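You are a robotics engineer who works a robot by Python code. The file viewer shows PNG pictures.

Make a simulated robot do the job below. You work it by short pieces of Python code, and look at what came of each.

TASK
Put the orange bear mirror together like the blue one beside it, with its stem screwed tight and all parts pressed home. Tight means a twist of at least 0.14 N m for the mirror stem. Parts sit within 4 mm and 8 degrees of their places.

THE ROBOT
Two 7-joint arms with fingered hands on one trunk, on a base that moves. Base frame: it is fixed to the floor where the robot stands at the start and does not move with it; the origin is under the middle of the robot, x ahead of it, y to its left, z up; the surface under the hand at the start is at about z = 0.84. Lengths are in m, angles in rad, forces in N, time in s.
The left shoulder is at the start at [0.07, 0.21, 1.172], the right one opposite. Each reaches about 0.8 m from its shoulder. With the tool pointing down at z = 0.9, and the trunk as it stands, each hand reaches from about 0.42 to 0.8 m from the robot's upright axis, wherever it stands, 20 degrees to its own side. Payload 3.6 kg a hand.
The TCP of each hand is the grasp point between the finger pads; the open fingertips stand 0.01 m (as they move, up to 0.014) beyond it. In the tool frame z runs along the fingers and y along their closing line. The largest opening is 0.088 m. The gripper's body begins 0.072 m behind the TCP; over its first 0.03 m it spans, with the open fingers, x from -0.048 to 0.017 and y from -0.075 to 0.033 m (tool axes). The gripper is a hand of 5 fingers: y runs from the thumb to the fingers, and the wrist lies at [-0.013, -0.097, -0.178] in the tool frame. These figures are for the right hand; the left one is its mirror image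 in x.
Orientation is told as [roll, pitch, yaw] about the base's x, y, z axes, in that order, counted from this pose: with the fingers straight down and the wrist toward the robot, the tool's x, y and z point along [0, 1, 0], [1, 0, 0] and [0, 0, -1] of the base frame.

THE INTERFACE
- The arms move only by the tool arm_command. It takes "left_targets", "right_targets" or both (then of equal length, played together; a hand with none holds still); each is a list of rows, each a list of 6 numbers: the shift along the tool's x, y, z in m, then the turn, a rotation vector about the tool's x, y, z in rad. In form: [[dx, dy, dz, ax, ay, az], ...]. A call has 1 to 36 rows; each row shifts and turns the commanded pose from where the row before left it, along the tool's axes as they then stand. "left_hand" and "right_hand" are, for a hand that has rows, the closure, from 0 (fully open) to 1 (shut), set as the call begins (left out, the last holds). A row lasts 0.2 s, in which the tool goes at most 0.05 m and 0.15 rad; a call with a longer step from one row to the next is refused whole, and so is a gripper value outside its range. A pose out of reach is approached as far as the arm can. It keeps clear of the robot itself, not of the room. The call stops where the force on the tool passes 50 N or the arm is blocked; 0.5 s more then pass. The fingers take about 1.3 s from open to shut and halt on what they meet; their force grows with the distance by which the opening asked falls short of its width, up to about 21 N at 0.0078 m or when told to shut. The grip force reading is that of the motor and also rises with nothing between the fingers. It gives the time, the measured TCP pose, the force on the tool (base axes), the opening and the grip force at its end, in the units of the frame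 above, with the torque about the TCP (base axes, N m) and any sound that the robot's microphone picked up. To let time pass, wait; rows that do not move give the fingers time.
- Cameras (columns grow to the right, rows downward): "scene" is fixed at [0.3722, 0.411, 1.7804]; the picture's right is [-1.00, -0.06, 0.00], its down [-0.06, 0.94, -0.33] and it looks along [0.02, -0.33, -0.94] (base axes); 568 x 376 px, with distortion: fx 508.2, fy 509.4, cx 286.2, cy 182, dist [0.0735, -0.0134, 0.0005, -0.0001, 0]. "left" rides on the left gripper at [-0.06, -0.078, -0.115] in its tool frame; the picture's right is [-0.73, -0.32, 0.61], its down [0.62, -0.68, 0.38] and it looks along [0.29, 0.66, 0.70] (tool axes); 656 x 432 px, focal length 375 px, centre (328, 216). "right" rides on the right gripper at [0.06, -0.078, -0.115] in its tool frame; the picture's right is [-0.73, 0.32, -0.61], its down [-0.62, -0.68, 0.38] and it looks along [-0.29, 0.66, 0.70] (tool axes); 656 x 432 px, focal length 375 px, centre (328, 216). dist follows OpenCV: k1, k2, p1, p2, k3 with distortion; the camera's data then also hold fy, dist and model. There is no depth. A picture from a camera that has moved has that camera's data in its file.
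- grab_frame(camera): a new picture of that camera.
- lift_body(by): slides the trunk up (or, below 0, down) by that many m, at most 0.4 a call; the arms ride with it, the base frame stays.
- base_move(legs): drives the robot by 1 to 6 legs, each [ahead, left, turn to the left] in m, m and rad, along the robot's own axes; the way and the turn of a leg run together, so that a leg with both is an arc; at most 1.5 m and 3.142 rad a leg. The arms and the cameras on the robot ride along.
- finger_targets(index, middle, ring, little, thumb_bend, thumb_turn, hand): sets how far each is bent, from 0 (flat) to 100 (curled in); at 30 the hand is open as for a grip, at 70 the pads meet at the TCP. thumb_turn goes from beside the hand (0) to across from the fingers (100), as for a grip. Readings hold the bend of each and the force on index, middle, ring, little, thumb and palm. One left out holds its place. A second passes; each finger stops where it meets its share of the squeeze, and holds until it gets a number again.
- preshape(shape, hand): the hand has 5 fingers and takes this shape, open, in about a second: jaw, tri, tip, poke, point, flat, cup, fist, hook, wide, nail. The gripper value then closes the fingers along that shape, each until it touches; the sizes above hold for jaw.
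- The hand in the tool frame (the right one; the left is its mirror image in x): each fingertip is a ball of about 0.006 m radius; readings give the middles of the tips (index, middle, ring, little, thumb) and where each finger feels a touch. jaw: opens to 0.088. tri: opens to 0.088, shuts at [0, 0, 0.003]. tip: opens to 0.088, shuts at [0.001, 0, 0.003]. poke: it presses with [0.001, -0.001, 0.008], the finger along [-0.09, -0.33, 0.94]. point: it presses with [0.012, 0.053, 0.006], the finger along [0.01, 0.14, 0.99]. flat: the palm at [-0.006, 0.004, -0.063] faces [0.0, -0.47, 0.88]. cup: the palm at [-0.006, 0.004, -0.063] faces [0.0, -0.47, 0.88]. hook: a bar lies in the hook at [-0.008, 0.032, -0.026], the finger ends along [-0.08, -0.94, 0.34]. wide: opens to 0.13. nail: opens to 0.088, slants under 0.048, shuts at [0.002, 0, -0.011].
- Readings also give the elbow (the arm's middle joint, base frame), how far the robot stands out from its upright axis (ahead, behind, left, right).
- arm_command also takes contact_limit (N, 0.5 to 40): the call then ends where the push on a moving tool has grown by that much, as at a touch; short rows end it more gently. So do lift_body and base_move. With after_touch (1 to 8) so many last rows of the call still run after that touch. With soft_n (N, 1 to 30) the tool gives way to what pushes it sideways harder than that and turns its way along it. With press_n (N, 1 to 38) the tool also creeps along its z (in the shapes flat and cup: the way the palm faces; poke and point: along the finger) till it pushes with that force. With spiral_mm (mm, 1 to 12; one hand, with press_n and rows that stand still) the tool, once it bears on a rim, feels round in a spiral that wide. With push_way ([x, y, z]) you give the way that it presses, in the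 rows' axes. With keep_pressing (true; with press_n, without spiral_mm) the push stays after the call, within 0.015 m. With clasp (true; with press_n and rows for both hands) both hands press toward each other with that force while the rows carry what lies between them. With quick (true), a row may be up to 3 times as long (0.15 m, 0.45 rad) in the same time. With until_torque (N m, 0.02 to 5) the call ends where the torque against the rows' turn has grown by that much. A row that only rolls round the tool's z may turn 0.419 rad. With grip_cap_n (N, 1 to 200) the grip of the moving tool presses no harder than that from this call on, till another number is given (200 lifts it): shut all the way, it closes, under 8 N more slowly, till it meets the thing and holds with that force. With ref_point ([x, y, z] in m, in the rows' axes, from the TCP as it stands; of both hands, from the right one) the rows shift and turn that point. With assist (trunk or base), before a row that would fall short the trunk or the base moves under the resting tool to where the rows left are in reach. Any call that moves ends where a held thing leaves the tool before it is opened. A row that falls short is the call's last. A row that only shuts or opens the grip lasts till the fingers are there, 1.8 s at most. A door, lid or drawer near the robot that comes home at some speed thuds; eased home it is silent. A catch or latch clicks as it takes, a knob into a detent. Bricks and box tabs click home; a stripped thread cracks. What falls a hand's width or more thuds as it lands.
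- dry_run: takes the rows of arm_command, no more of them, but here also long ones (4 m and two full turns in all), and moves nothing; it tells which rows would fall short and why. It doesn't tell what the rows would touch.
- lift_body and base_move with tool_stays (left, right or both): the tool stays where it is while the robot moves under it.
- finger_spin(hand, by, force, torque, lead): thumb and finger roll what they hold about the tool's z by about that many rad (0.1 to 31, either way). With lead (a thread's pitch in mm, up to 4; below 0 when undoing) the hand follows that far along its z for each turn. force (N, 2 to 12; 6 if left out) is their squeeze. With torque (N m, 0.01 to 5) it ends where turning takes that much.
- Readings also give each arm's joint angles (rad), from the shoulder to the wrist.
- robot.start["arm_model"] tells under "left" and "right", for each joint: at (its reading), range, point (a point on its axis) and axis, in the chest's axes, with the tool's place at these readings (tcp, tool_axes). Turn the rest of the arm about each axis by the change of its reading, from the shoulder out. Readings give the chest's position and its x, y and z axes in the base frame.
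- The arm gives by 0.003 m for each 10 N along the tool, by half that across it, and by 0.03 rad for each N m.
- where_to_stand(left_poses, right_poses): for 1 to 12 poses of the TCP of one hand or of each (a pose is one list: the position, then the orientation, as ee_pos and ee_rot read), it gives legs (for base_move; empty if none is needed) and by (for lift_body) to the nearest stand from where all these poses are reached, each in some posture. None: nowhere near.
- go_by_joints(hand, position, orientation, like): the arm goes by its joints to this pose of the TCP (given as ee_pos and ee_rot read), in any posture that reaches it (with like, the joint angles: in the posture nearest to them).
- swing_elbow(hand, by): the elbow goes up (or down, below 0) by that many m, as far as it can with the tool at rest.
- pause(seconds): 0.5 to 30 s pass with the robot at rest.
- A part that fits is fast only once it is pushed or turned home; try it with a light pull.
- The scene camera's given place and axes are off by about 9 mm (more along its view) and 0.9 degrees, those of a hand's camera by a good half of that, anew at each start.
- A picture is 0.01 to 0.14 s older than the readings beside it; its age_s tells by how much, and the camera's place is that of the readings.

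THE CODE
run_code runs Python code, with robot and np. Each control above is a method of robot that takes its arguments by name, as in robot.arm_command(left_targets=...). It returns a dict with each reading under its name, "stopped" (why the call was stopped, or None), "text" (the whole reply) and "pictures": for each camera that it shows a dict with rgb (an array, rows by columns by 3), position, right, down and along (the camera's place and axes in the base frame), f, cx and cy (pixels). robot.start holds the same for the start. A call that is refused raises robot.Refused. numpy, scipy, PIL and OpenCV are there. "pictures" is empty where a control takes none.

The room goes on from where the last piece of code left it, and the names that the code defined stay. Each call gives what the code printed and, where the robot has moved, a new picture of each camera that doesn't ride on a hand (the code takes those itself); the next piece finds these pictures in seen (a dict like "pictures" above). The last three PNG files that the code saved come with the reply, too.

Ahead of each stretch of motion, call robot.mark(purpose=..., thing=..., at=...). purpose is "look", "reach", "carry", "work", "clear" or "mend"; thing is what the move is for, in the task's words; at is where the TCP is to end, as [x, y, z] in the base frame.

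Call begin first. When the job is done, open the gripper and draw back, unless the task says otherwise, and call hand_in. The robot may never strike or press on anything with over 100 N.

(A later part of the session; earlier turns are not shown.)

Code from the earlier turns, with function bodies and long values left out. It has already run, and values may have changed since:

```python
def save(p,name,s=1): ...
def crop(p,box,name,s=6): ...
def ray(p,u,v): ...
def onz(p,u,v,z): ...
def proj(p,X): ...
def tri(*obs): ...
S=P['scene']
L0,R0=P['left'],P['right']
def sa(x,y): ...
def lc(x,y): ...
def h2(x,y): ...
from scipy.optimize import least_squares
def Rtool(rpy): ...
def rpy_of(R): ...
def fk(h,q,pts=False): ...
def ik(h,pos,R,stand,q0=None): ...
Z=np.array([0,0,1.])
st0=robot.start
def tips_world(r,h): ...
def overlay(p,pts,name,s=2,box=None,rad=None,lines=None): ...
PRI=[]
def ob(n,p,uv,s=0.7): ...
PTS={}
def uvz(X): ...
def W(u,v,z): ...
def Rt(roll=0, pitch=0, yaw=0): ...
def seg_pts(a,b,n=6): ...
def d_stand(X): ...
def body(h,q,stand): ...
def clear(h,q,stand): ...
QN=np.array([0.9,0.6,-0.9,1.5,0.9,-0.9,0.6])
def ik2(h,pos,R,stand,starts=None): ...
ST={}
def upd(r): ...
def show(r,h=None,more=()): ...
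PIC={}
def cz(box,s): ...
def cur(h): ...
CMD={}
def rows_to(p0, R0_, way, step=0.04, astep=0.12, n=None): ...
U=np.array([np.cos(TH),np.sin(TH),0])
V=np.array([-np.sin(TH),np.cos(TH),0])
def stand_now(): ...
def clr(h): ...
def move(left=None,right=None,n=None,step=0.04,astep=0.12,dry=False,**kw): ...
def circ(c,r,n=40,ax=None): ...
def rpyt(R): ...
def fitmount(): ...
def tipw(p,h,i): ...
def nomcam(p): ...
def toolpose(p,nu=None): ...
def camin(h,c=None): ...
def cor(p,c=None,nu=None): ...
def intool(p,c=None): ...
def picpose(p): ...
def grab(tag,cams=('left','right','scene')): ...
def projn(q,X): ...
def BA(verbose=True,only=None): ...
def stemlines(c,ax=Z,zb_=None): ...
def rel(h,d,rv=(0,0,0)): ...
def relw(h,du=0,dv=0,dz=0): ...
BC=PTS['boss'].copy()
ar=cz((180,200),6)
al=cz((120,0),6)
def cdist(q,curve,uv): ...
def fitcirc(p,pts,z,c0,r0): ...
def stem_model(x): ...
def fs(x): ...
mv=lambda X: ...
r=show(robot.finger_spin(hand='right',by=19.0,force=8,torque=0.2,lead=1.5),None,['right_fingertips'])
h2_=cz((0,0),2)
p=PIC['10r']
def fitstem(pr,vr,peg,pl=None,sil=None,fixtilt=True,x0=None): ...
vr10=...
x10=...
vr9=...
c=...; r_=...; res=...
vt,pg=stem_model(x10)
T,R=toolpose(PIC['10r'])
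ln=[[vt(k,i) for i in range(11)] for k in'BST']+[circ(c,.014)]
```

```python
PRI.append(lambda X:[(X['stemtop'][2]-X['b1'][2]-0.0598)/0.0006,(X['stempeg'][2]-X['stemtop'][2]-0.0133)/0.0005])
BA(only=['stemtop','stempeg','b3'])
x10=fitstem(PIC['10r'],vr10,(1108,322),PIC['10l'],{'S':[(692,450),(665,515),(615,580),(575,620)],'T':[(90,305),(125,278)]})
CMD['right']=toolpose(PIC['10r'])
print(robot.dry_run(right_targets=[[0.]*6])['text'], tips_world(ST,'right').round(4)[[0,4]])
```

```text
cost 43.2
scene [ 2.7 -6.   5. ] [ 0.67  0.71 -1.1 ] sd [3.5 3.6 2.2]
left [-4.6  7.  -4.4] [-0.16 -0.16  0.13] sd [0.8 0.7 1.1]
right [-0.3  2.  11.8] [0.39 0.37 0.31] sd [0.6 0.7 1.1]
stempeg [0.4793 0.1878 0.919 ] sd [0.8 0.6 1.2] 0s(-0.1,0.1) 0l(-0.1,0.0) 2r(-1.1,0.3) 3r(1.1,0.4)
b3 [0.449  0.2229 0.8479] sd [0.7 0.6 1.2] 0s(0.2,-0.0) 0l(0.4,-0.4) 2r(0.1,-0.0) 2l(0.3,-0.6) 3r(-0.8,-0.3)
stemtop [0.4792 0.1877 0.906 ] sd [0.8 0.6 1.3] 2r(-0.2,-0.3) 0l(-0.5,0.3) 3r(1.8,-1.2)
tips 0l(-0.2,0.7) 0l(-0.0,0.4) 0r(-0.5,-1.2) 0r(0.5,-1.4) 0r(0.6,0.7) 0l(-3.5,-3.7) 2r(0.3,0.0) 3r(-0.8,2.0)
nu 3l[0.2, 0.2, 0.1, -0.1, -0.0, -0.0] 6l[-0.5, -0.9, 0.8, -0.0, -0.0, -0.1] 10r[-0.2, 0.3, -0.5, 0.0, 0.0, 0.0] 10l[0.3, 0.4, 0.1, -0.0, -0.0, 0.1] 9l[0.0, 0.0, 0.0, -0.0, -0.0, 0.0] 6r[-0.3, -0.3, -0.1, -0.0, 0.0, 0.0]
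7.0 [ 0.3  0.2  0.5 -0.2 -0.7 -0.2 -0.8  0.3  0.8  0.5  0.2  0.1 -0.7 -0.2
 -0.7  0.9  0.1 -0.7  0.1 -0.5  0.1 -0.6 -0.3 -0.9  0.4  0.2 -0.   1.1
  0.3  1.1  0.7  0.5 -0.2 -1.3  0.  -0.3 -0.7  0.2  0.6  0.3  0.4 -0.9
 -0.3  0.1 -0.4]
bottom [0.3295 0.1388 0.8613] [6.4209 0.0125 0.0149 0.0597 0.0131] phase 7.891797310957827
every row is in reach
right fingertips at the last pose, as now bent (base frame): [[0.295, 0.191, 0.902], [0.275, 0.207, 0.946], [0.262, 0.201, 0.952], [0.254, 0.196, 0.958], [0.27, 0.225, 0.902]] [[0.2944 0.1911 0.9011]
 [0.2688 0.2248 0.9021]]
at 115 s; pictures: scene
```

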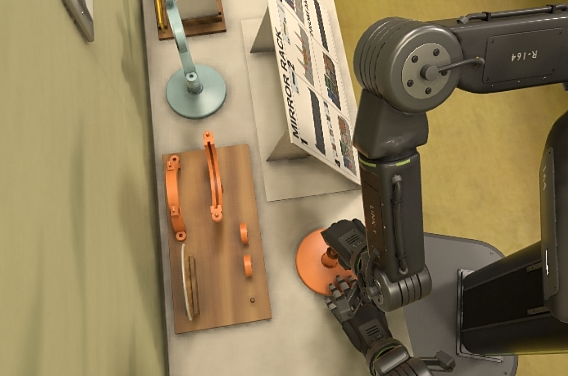

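```python
SC=np.r_[x10[:2],0.909]
robot.mark(purpose='work',thing='mirror stem',at=[float(v) for v in SC])
RS=Rt(0,0,10)
r=move(right=[(SC,Rt(0,0,-62)),(SC-RS@np.array([.001,.001,0]),RS)],n=[2,8],right_hand=0.5)
r=show(robot.arm_command(left_targets=[[0.]*6]*4,press_n=20,push_way=[0,0,1],keep_pressing=True),None,['left_fingertips'])
grab('11',('left','right'))
vt,pg=stem_model(x10)
ln=[[vt(k,i) for i in range(11)] for k in'BST']
overlay(cor(PIC['11l']),[],'a.png',6,(120,0,360,160),lines=ln);overlay(cor(PIC['11r']),[tipw(PIC['11r'],'right',i) for i in (0,4)],'b.png',6,(180,200,420,400),0.006,lines=ln)
T,R=toolpose(PIC['11r']);print('tool',uvz(T),rpyt(R),'axis in tool',R.T@(np.r_[x10[:2],T[2]]-T))
```

```text
t 117.3 stopped: None
right uvz [0.328  0.1379 0.9097] rpy [0.1 0.1 9.8] F [-0.4, -2.0, 0.3] M [0.01, 0.05, -0.01] gap 0.0444 grip 0.0 ff [0.0, 1.6, 0.0, 0.1, 0.0, 0.0] q [1.716, 0.19, -2.238, 2.171, 0.555, -1.082, 1.946]
  > left_still pressing with: 10
  > left_touch: [-, [0.0086, 0.0893, -0.0124], -, -, -]
  > right_touch: [-, [-0.0033, 0.0018, -0.0243], -, -, -]
  > right joints allow a turn about the tool's z of: [1.571, -3.491]
t 118.8 stopped: None
left uvz [0.2882 0.2604 0.8354] rpy [  0.5  -2.8 -75.2] F [-3.7, 3.5, 15.6] M [-1.2, -0.79, 0.01] gap 0.0807 grip 0.1 ff [0.0, 16.0, 0.0, 0.0, 0.0, 0.1] q [-0.171, 0.937, -0.552, 2.316, 0.719, -0.866, -0.161]
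right uvz [0.3274 0.1377 0.9097] rpy [0.2 0.1 9.7] F [-0.1, -2.0, 0.4] M [0.07, 0.02, 0.02] gap 0.0444 grip 0.0 ff [0.0, 1.8, 0.0, 0.1, 0.1, 0.0] q [1.714, 0.192, -2.239, 2.173, 0.553, -1.08, 1.948]
  > left_mean force: [-2.34, 3.52, 13.59]
  > left_still pressing with: 20
  > left_touch: [-, [0.0096, 0.0898, -0.0149], -, -, -]
  > right_mean force: [1.0, -1.42, 0.3]
  > right_touch: [-, [-0.0032, 0.0026, -0.0234], -, -, -]
  > left joints allow a turn about the tool's z of: [2.443, -1.571]
left_fingertips [[-0.0097, 0.0811, -0.0209], [0.0085, 0.0898, -0.0175], [0.0269, 0.0816, -0.02], [0.0468, 0.0638, -0.0316], [-0.0342, 0.0482, -0.0402]]
tool [0.3273 0.1367 0.9099] [0.35 0.21 9.72] axis in tool [1.72748626e-03 2.51445321e-03 1.42970740e-06]
at 119 s; pictures: scene, a.png, b.png
```

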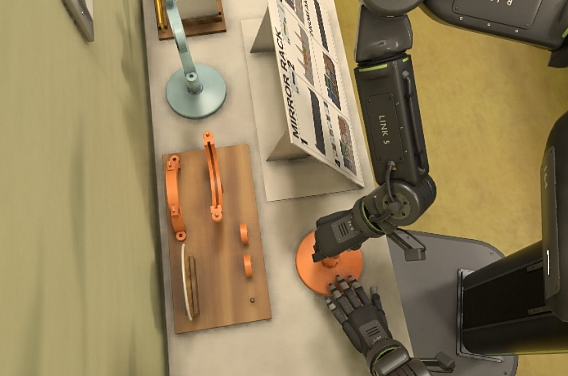

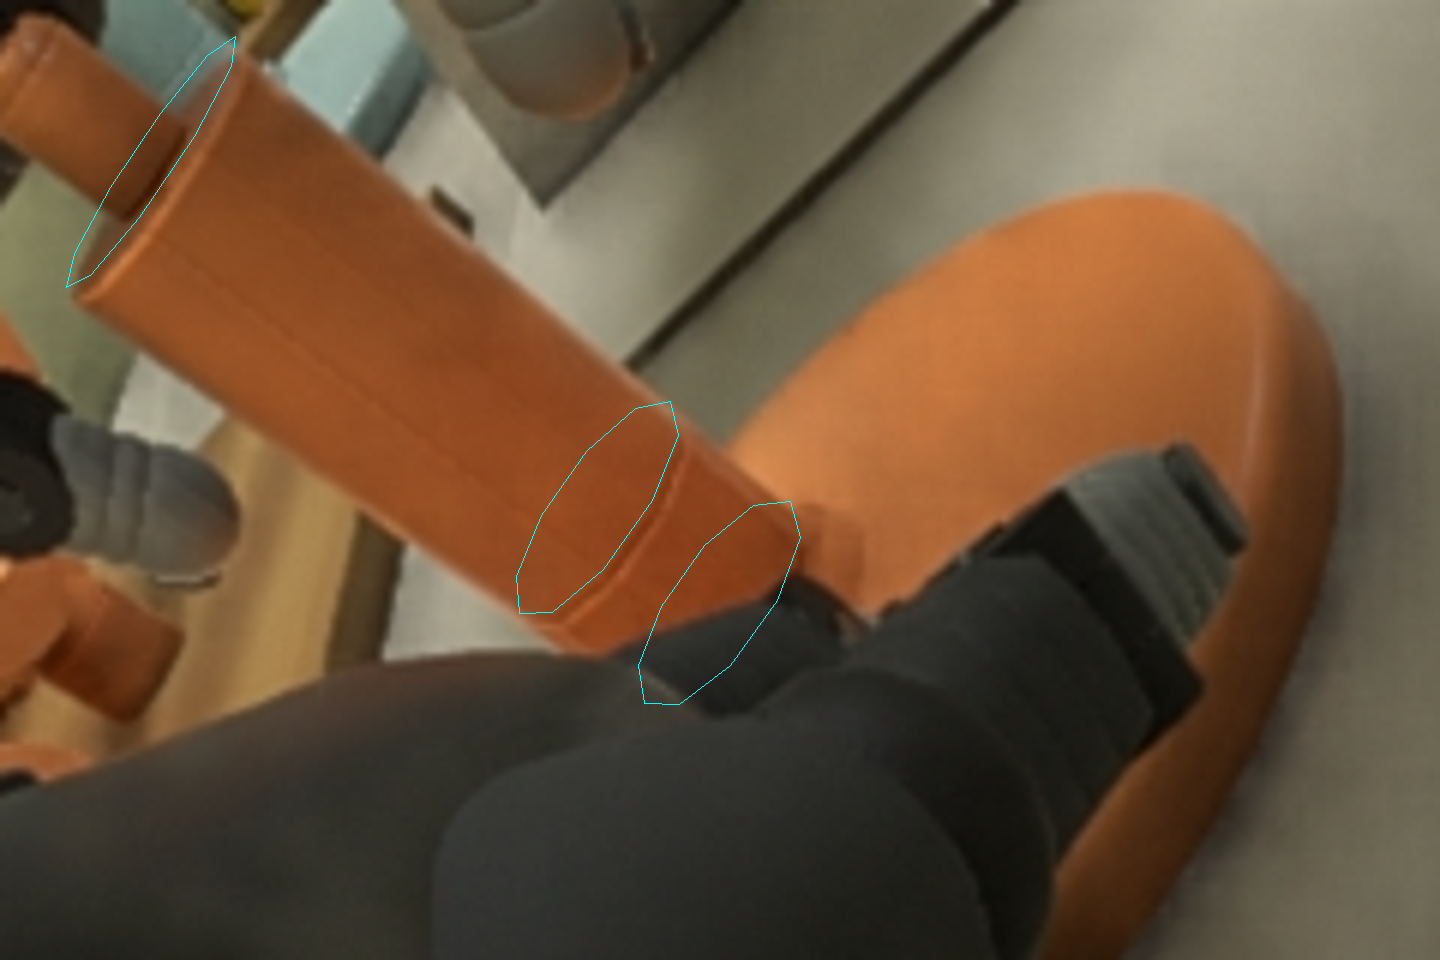

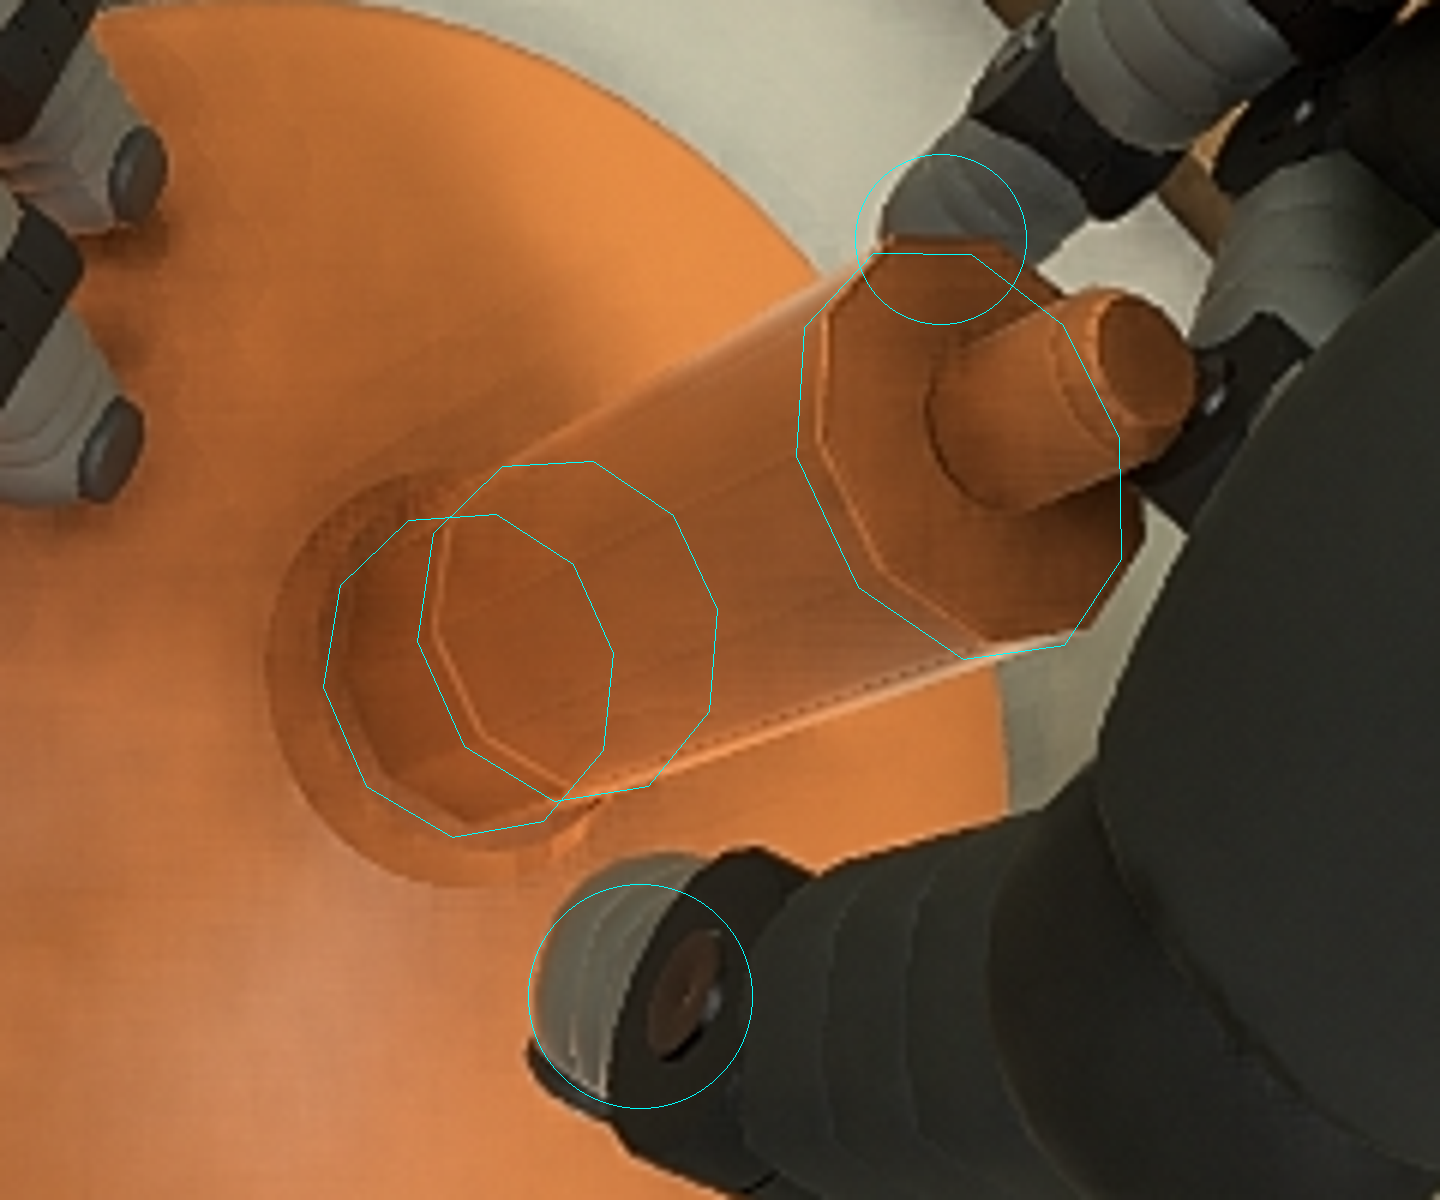

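```python
r=move(right=[rel('right',[-.0005,.003,-.0025])])
r=show(robot.arm_command(right_targets=[[0.]*6],right_hand=1.0,grip_cap_n=200),'right',['right_fingertips'])
grab('12',('right',))
```

```text
t 120.6 stopped: None
right uvz [0.3311 0.1394 0.9118] rpy [-0.   0.1  9.7] F [-0.6, 0.1, 0.2] M [0.01, 0.04, -0.01] gap 0.0444 grip 0.1 ff [0.0, 0.0, 0.0, 0.0, 0.0, 0.1] q [1.696, 0.213, -2.206, 2.162, 0.569, -1.087, 1.899]
  > left_still pressing with: 20
  > left_touch: [-, [0.0094, 0.0897, -0.0162], -, -, -]
  > right joints allow a turn about the tool's z of: [1.571, -3.491]
t 122.7 stopped: None
right uvz [0.3311 0.1389 0.9114] rpy [0.1 0.1 9.7] F [-0.2, 0.0, -0.5] M [0.01, -0.02, 0.01] gap 0.0163 grip 20.8 ff [20.1, 0.0, 0.0, 0.0, 19.9, 0.0] q [1.695, 0.213, -2.208, 2.161, 0.567, -1.087, 1.901]
  > left_mean force: [-3.67, 4.76, 19.48]
  > left_still pressing with: 20
  > left_touch: [-, [0.0089, 0.0888, -0.015], -, -, -]
  > right_mean force: [0.03, -0.07, 0.0]
  > right_touch: [[-0.0003, 0.0098, 0.0032], -, -, -, [0.0006, -0.0138, 0.0017]]
  > right joints allow a turn about the tool's z of: [1.571, -3.491]
right_fingertips [[-0.0001, 0.0131, 0.003], [-0.0071, -0.0025, -0.0457], [-0.0208, -0.0057, -0.0521], [-0.0295, -0.0075, -0.0574], [0.0, -0.0186, 0.0023]]
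at 123 s; pictures: scene
```

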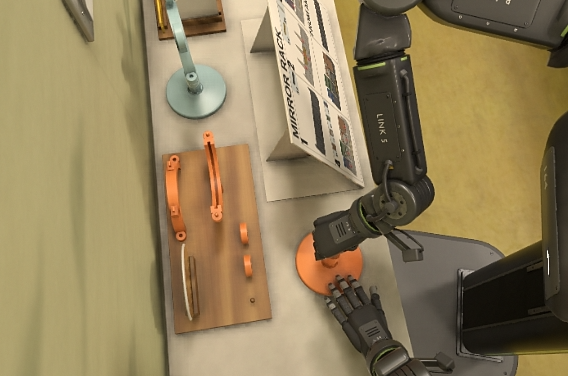

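```python
r=show(robot.arm_command(right_targets=[[0,0,0,0,0,0.03]]*24,until_torque=0.2,ref_point=[0,-.002,0]),None,['right_fingertips'])
grab('13',('right','left'))
crop(PIC['12r'],(180,200,420,400),'a.png',5); crop(PIC['13r'],(180,200,420,400),'b.png',5);crop(PIC['13l'],(120,0,360,160),'c.png',5)
```

```text
t 127.5 stopped: stopped in row 13 (right hand): the torque grew by the amount asked; the commanded pose is now the measured one
left uvz [0.2908 0.2585 0.8351] rpy [  0.6  -3.8 -75.2] F [-2.3, 3.1, 20.2] M [-1.58, -1.07, -0.02] gap 0.0807 grip 0.1 ff [0.0, 21.0, 0.0, 0.1, 0.1, 0.0] q [-0.18, 0.937, -0.552, 2.307, 0.721, -0.836, -0.171]
right uvz [0.331  0.1363 0.9106] rpy [-0.3  0.4 -9.8] F [-0.1, -1.2, -0.4] M [0.03, 0.03, 0.24] gap 0.016 grip 20.4 ff [18.0, 0.1, 0.1, 0.0, 20.8, 0.0] q [1.623, 0.143, -2.135, 2.124, 0.686, -1.361, 2.122]
  > left_still pressing with: 20
  > left_touch: [-, [0.0084, 0.0906, -0.0138], -, -, -]
  > right_touch: [[0.0007, 0.0098, 0.0028], -, -, -, [0.0008, -0.0136, 0.0024]]
  > right joints allow a turn about the tool's z of: [1.396, -4.014]
  > stopped in row 13 (right hand): the torque grew by the amount asked; the commanded pose is now the measured one
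right_fingertips [[-0.0003, 0.0125, 0.0024], [-0.0067, -0.002, -0.0494], [-0.021, -0.0035, -0.0549], [-0.0302, -0.0037, -0.0594], [0.0, -0.0186, 0.0023]]
at 127 s; pictures: scene, a.png, b.png, c.png
```

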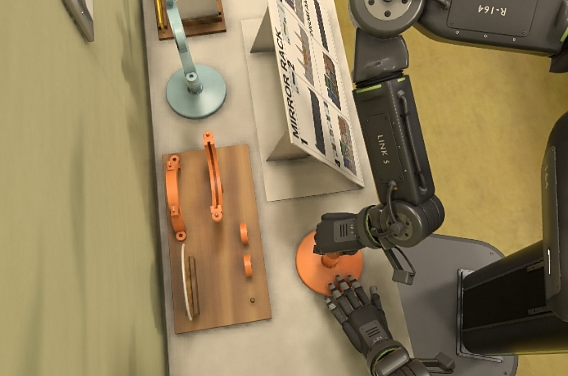

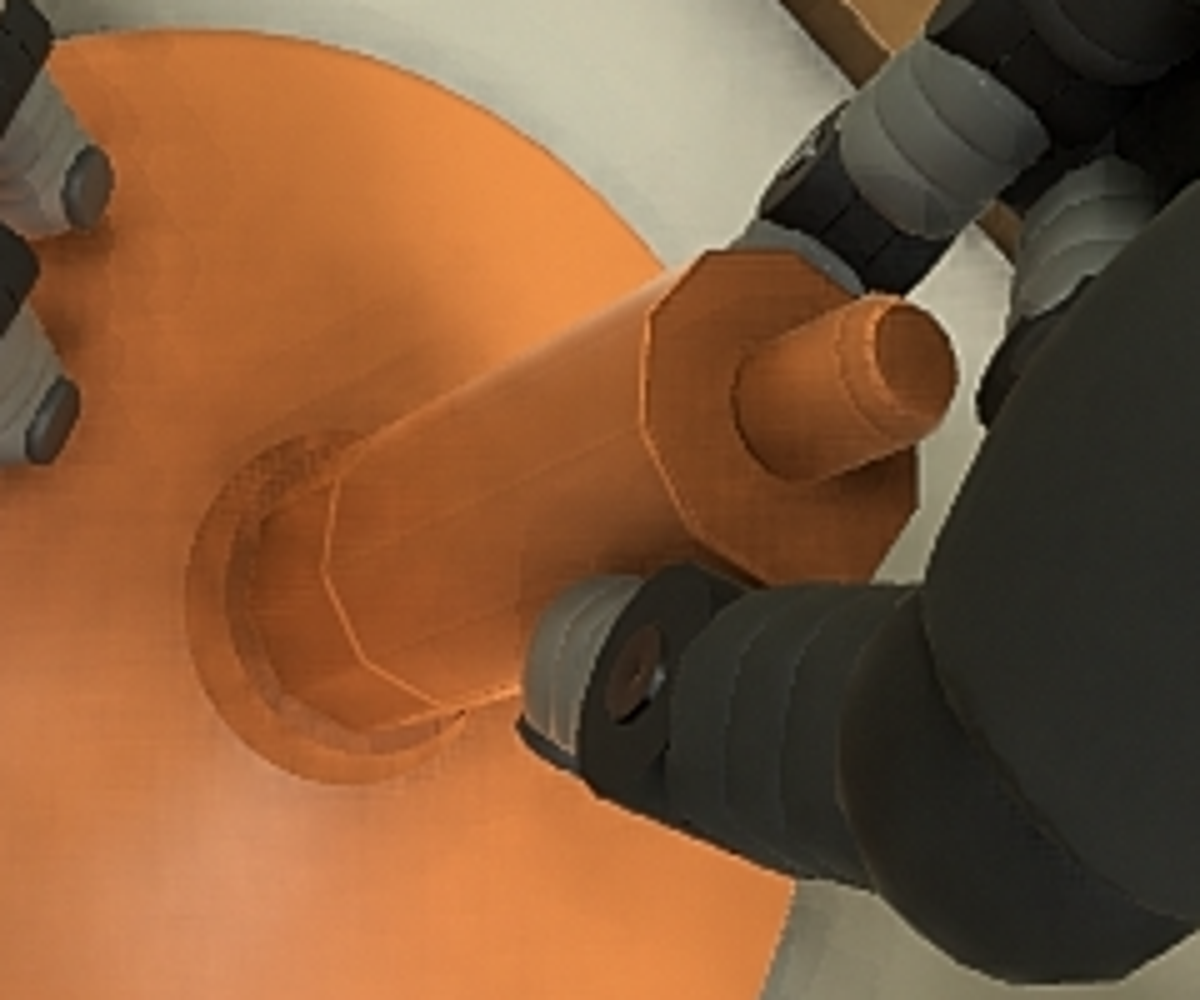

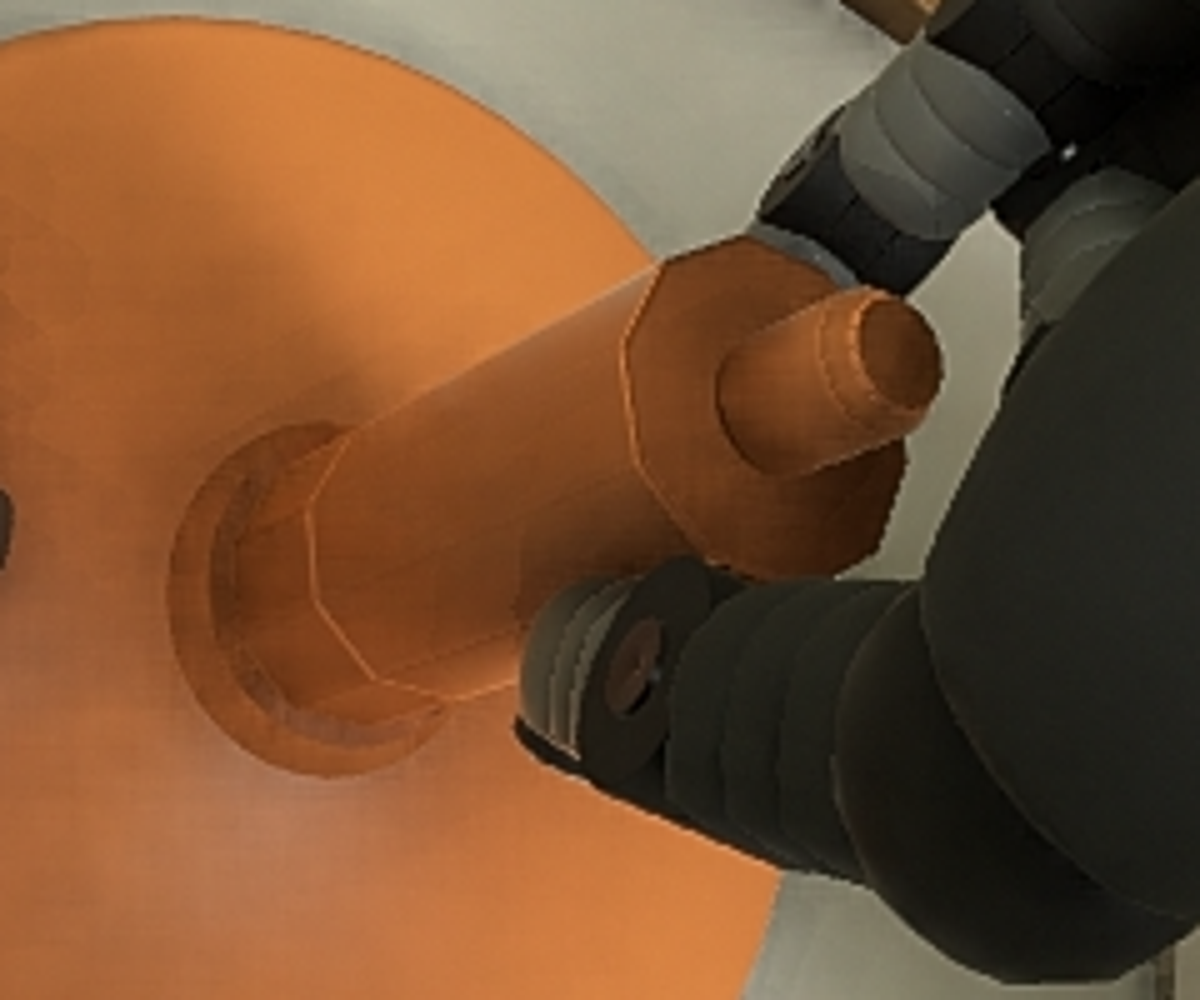

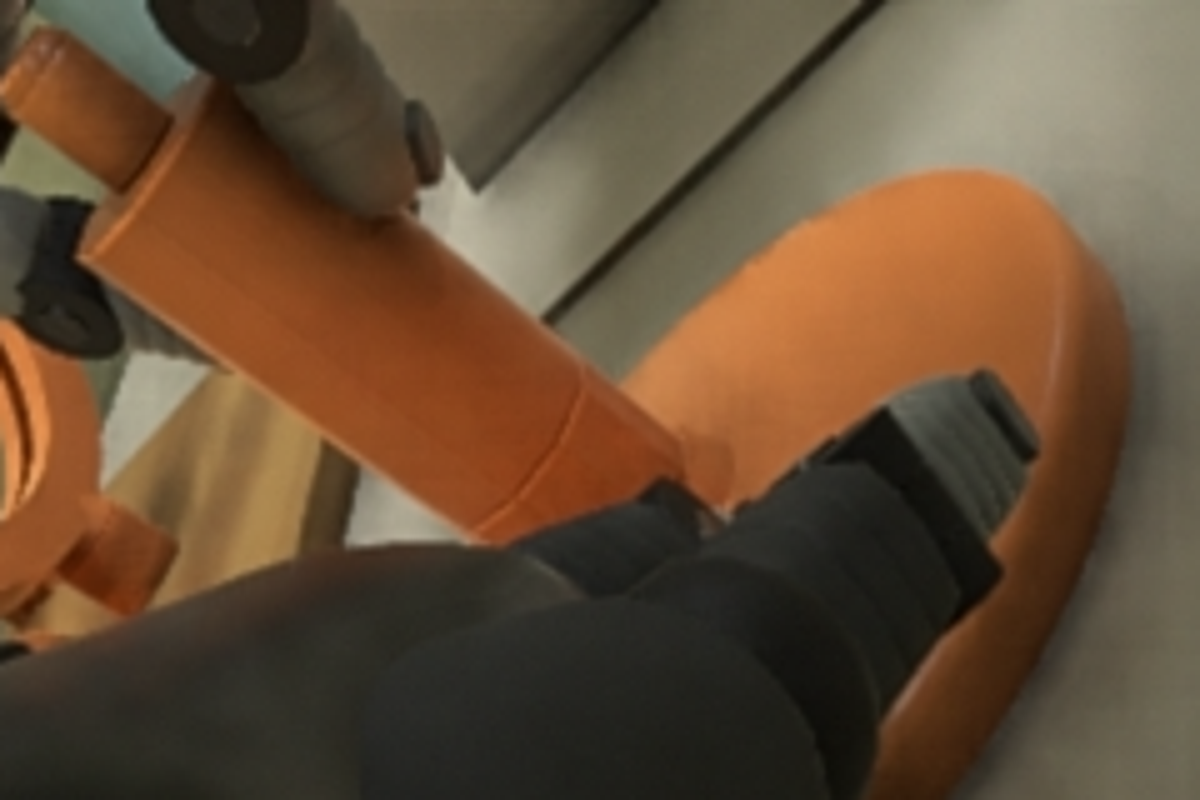

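```python
a0=cz((0,230),5);a1=cz((0,215),5);a3=cz((0,0),6)
for n,xy in dict(fRif=(543,806),fRin=(485,951),fRon=(581,970),fRof=(636,826),sRf=(527,856),sRfo=(566,865),sRno=(549,906),sRn=(505,899),lugR=(649,908)).items():
    print(n,[uvz(onz(cor(R0),*a0(*xy),z)) for z in (.93,.935)])
for n,xy in dict(fLif=(952,657),fLin=(924,754),fLof=(893,644)).items():
    print(n,[uvz(onz(cor(PIC['1r']),*a1(*xy),z)) for z in (.93,.935)])
X,res=tri((cor(R0),*a0(485,951)),(cor(PIC['3l']),*a3(484,60)));print(uvz(X),res)
X,res=tri((cor(R0),*a0(543,806)),(cor(PIC['3l']),*a3(417,183)));print(uvz(X),res)
X,res=tri((cor(PIC['1r']),*a1(924,754)),(cor(PIC['3l']),*a3(247,553)));print(uvz(X),res)
def arc(c,r,du,a0_,a1_,n=30): return [c+du*U+r*(np.cos(t)*V+np.sin(t)*Z) for t in np.radians(np.linspace(a0_,a1_,n))]
FR=dict(ri=.054,ro=.067,t=.009,s=.0027,rs=.060,rl=.07615,lr=.0095,pr=.003,ph=.012,br=.012,bz=.086)
def lowlines(c,F=FR):
    L=[]
    for du in(-F['t'],F['t']):
        L+=[arc(c,F['ri'],du,180,360),arc(c,F['ro'],du,180,360)]
    for du in(-F['s'],F['s']): L.append(arc(c,F['ri'],du,180,360))
    for sg in(-1,1):
        L.append([c+sg*r*V+du*U for r,du in[(F['ri'],-F['t']),(F['ro'],-F['t']),(F['ro'],F['t']),(F['ri'],F['t']),(F['ri'],F['s']),(F['rs'],F['s']),(F['rs'],-F['s']),(F['ri'],-F['s']),(F['ri'],-F['t'])]])
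        L+=[circ(c+sg*F['rl']*V,F['lr']),circ(c+sg*F['rl']*V,F['pr']),circ(c+sg*F['rl']*V+F['ph']*Z,F['pr']*.7)]
    L+=[circ(c-F['bz']*Z,F['br']),circ(c-F['ro']*Z,F['br'])]
    return L
cl=(PTS['lowL']+PTS['lowR'])/2;cl[2]=PTS['b1'][2]+FR['bz'];print(uvz(cl),PTS['lowL'][2])
overlay(cor(PIC['3l']),[],'a.png',8,(0,0,180,160),lines=lowlines(cl))
overlay(cor(PIC['1r']),[],'b.png',8,(140,270,310,410),lines=lowlines(cl))
overlay(cor(R0),[],'c.png',8,(0,350,170,432),lines=lowlines(cl))
```

```text
fRif [array([ 0.5257, -0.0864,  0.93  ]), array([ 0.5252, -0.0857,  0.935 ])]
fRin [array([ 0.5075, -0.0872,  0.93  ]), array([ 0.5072, -0.0864,  0.935 ])]
fRon [array([ 0.5075, -0.0999,  0.93  ]), array([ 0.5073, -0.0989,  0.935 ])]
fRof [array([ 0.5259, -0.0993,  0.93  ]), array([ 0.5254, -0.0983,  0.935 ])]
sRf [array([ 0.5193, -0.0872,  0.93  ]), array([ 0.5189, -0.0864,  0.935 ])]
sRfo [array([ 0.5193, -0.0925,  0.93  ]), array([ 0.5189, -0.0916,  0.935 ])]
sRno [array([ 0.5141, -0.0926,  0.93  ]), array([ 0.5138, -0.0917,  0.935 ])]
sRn [array([ 0.5138, -0.0868,  0.93  ]), array([ 0.5135, -0.0861,  0.935 ])]
lugR [array([ 0.5164, -0.1053,  0.93  ]), array([ 0.516 , -0.1043,  0.935 ])]
fLif [array([0.5276, 0.0285, 0.93  ]), array([0.5265, 0.03  , 0.935 ])]
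fLin [array([0.5095, 0.0287, 0.93  ]), array([0.5087, 0.0302, 0.935 ])]
fLof [array([0.5275, 0.0402, 0.93  ]), array([0.5264, 0.0416, 0.935 ])]
[ 0.5028 -0.089   0.9374] [array([1.5, 8.3]), array([-2.4,  4.5])]
[ 0.5245 -0.0859  0.936 ] [array([0.2, 1. ]), array([-0.3,  0.6])]
[0.5086 0.031  0.9368] [array([-0.2, -0.3]), array([ 0.1, -0.3])]
[ 0.5165 -0.0274  0.9338] 0.9450000593316846
at 127 s; pictures: a.png, b.png, c.png
```

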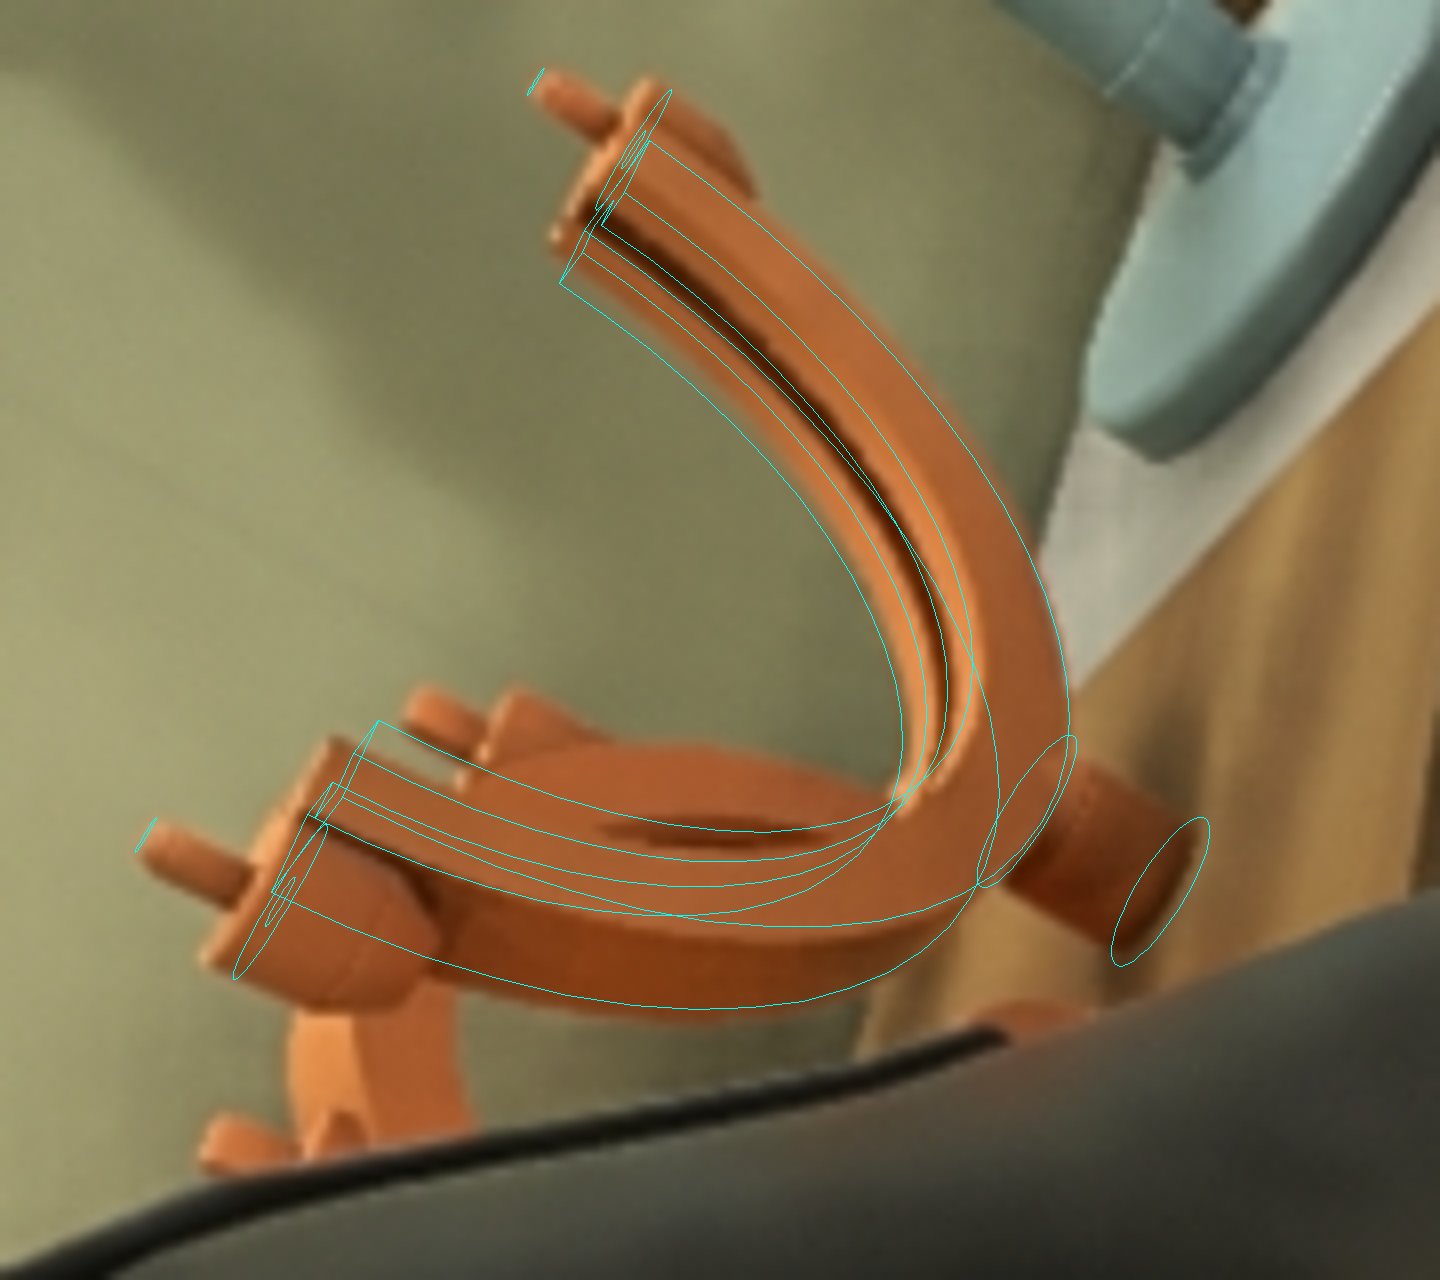

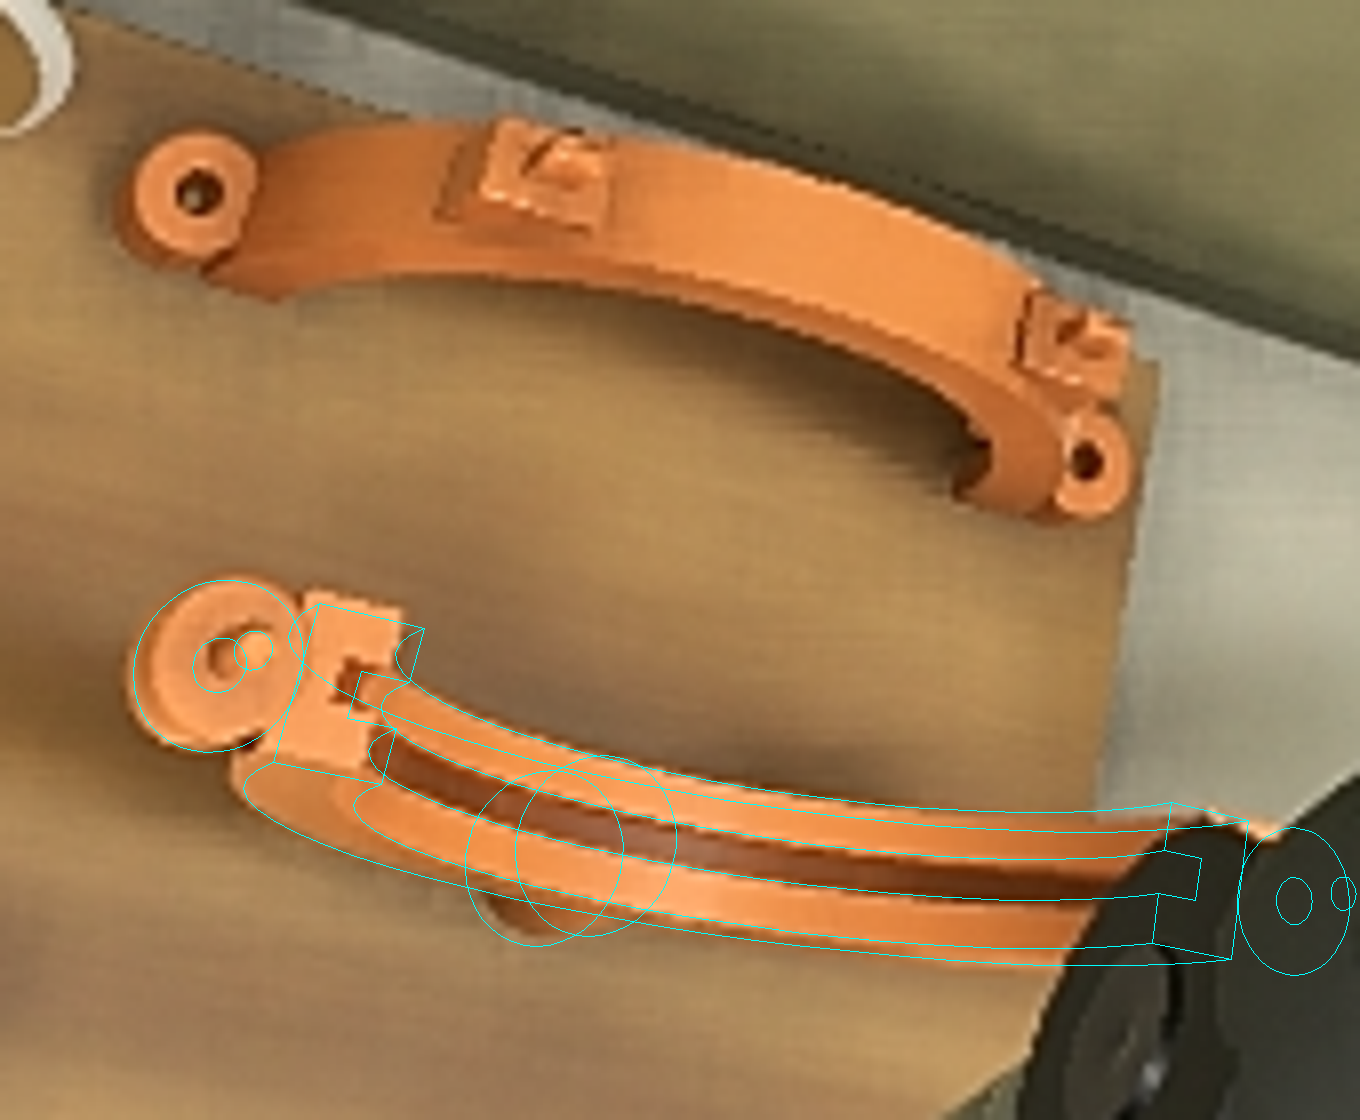

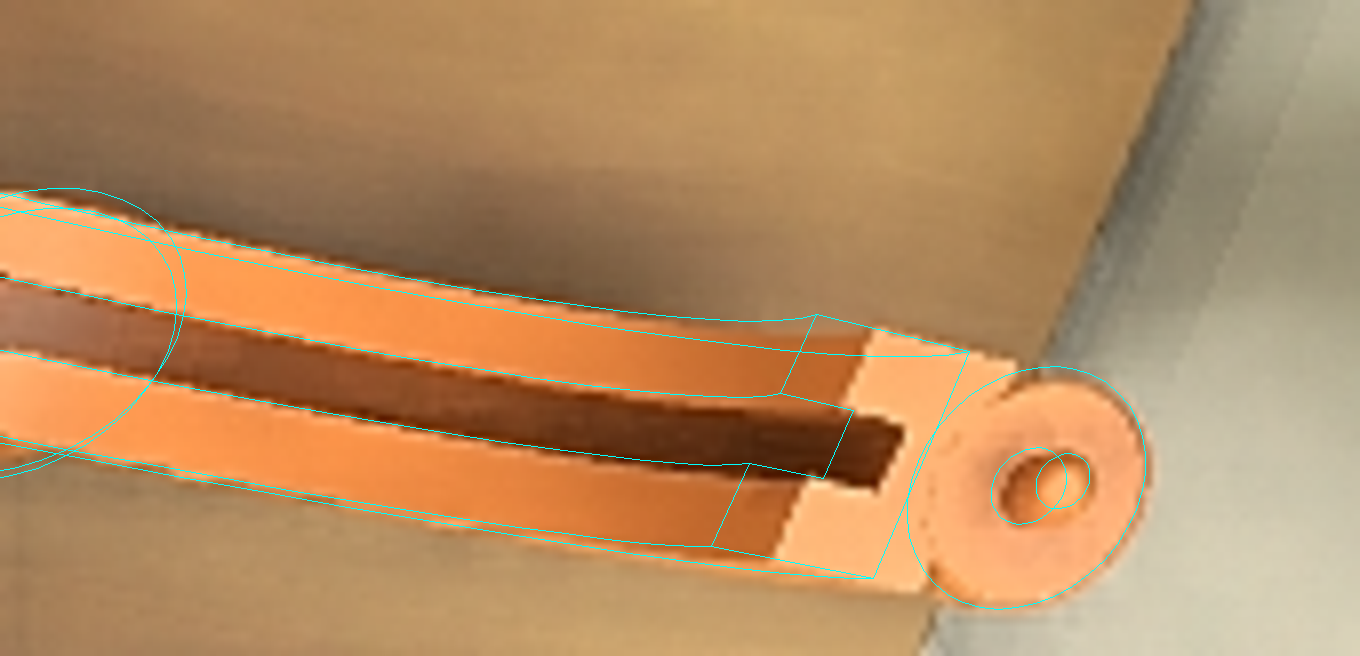

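```python
FR.update(ri=.058,ro=.070,rs=.0632,s=.0026,rl=.0763,lr=.009,ph=.0095,br=.011,bz=.088)
cl[2]=PTS['b1'][2]+FR['bz']
# stand's left edge from pictures
print([uvz(onz(cor(S),291.5,142.5,z)) for z in(1.08,1.09,1.1)],uvz(onz(cor(S),364,187,.843)),uvz(PTS['st2']))
VE=0.008;PA=np.array([0.236,0.842]);PB=np.array([0.388,1.098]);PD=(PB-PA)/np.linalg.norm(PB-PA);PL=np.linalg.norm(PB-PA)
def clear(h,q,stand):
    T,RT,pp,pl=body(h,q,stand); sx=1 if h=='right' else -1
    arm=min([d_stand(X)-0.04 for X in seg_pts(pp[3],pp[5],13)]+[d_stand(X)-0.06 for X in seg_pts(pp[1],pp[3],4)])
    wr=min(d_stand(pp[5])-0.058,d_stand(pp[6])-0.045)
    cam=min(d_stand(T+RT@[0.06*sx,-.078,-.115])-0.02,d_stand(T+RT@[0.068*sx,-.095,-.135])-0.022)
    return arm,wr,cam
stn=stand_now();print(stn)
for rpy in[(0,0,0),(-7,0,0),(-7,8,0),(-7,12,0),(-7,15,0),(-7,8,-10),(-7,12,-8),(-10,10,-10),(-15,10,0),(-7,0,-25)]:
    R=Rt(*rpy);T=cl-Z*.061
    q,e,m=ik('left',T,R,stn,QN);_,_,pp,_=body('left',q,stn)
    print(rpy,'e%.2f m%.2f'%(e,m),np.round(clear('left',q,stn),3),'wrist',uvz(pp[5]).round(3),'elbow',uvz(pp[3]).round(2),'U corner',(R.T@(cl+FR['ri']*V-T)).round(3),'peg',(R.T@(cl+FR['rl']*V+.01*Z-T)).round(3))
overlay(cor(PIC['3l']),[],'a.png',6,(0,0,180,160),lines=lowlines(cl))
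crop(PIC['2l'],(0,0,200,160),'b.png',6)
overlay(cor(S),[],'c.png',5,(240,60,400,220),lines=[[W(PA[0],VE,PA[1]),W(PB[0],VE,PB[1]),W(PB[0],-.2,PB[1])]])
```

```text
[array([ 0.3827, -0.0022,  1.08  ]), array([0.3838, 0.0022, 1.09  ]), array([0.3848, 0.0066, 1.1   ])] [0.2342 0.0079 0.843 ] [0.4261 0.0066 0.8411]
(-0.0941, 0.2028, -0.067, 1.2337)
(0, 0, 0) e0.00 m0.25 [-0.004 -0.008  0.052] wrist [ 0.42  -0.015  1.053] elbow [0.34 0.25 1.16] U corner [ 0.058 -0.    -0.061] peg [ 0.076  0.    -0.071]
(-7, 0, 0) e0.00 m0.30 [ 0.007 -0.006  0.048] wrist [0.42  0.007 1.05 ] elbow [0.35 0.27 1.15] U corner [ 0.05  -0.    -0.068] peg [ 0.067  0.    -0.08 ]
(-7, 8, 0) e0.00 m0.34 [0.02 0.01 0.06] wrist [0.445 0.007 1.062] elbow [0.35 0.27 1.15] U corner [ 0.05  -0.008 -0.067] peg [ 0.067 -0.01  -0.079]
(-7, 12, 0) e0.00 m0.33 [0.028 0.019 0.067] wrist [0.458 0.007 1.066] elbow [0.35 0.26 1.15] U corner [ 0.05  -0.013 -0.066] peg [ 0.067 -0.015 -0.078]
(-7, 15, 0) e0.00 m0.31 [0.034 0.027 0.072] wrist [0.468 0.007 1.069] elbow [0.34 0.26 1.16] U corner [ 0.05  -0.016 -0.066] peg [ 0.067 -0.018 -0.077]
(-7, 8, -10) e0.00 m0.39 [0.031 0.016 0.053] wrist [0.452 0.019 1.062] elbow [0.35 0.28 1.15] U corner [ 0.05  -0.018 -0.066] peg [ 0.066 -0.023 -0.077]
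(-7, 12, -8) e0.00 m0.36 [0.036 0.024 0.061] wrist [0.463 0.015 1.066] elbow [0.35 0.27 1.15] U corner [ 0.05  -0.021 -0.065] peg [ 0.067 -0.025 -0.076]
(-10, 10, -10) e0.00 m0.41 [0.04  0.024 0.057] wrist [0.46  0.027 1.062] elbow [0.35 0.29 1.14] U corner [ 0.046 -0.021 -0.067] peg [ 0.062 -0.025 -0.08 ]
(-15, 10, 0) e0.00 m0.41 [0.038 0.02  0.061] wrist [0.45  0.031 1.058] elbow [0.36 0.3  1.14] U corner [ 0.04  -0.011 -0.073] peg [ 0.056 -0.012 -0.087]
(-7, 0, -25) e0.00 m0.49 [0.041 0.023 0.037] wrist [0.443 0.045 1.05 ] elbow [0.36 0.31 1.12] U corner [ 0.045 -0.025 -0.067] peg [ 0.06  -0.032 -0.079]
at 127 s; pictures: a.png, b.png, c.png
```

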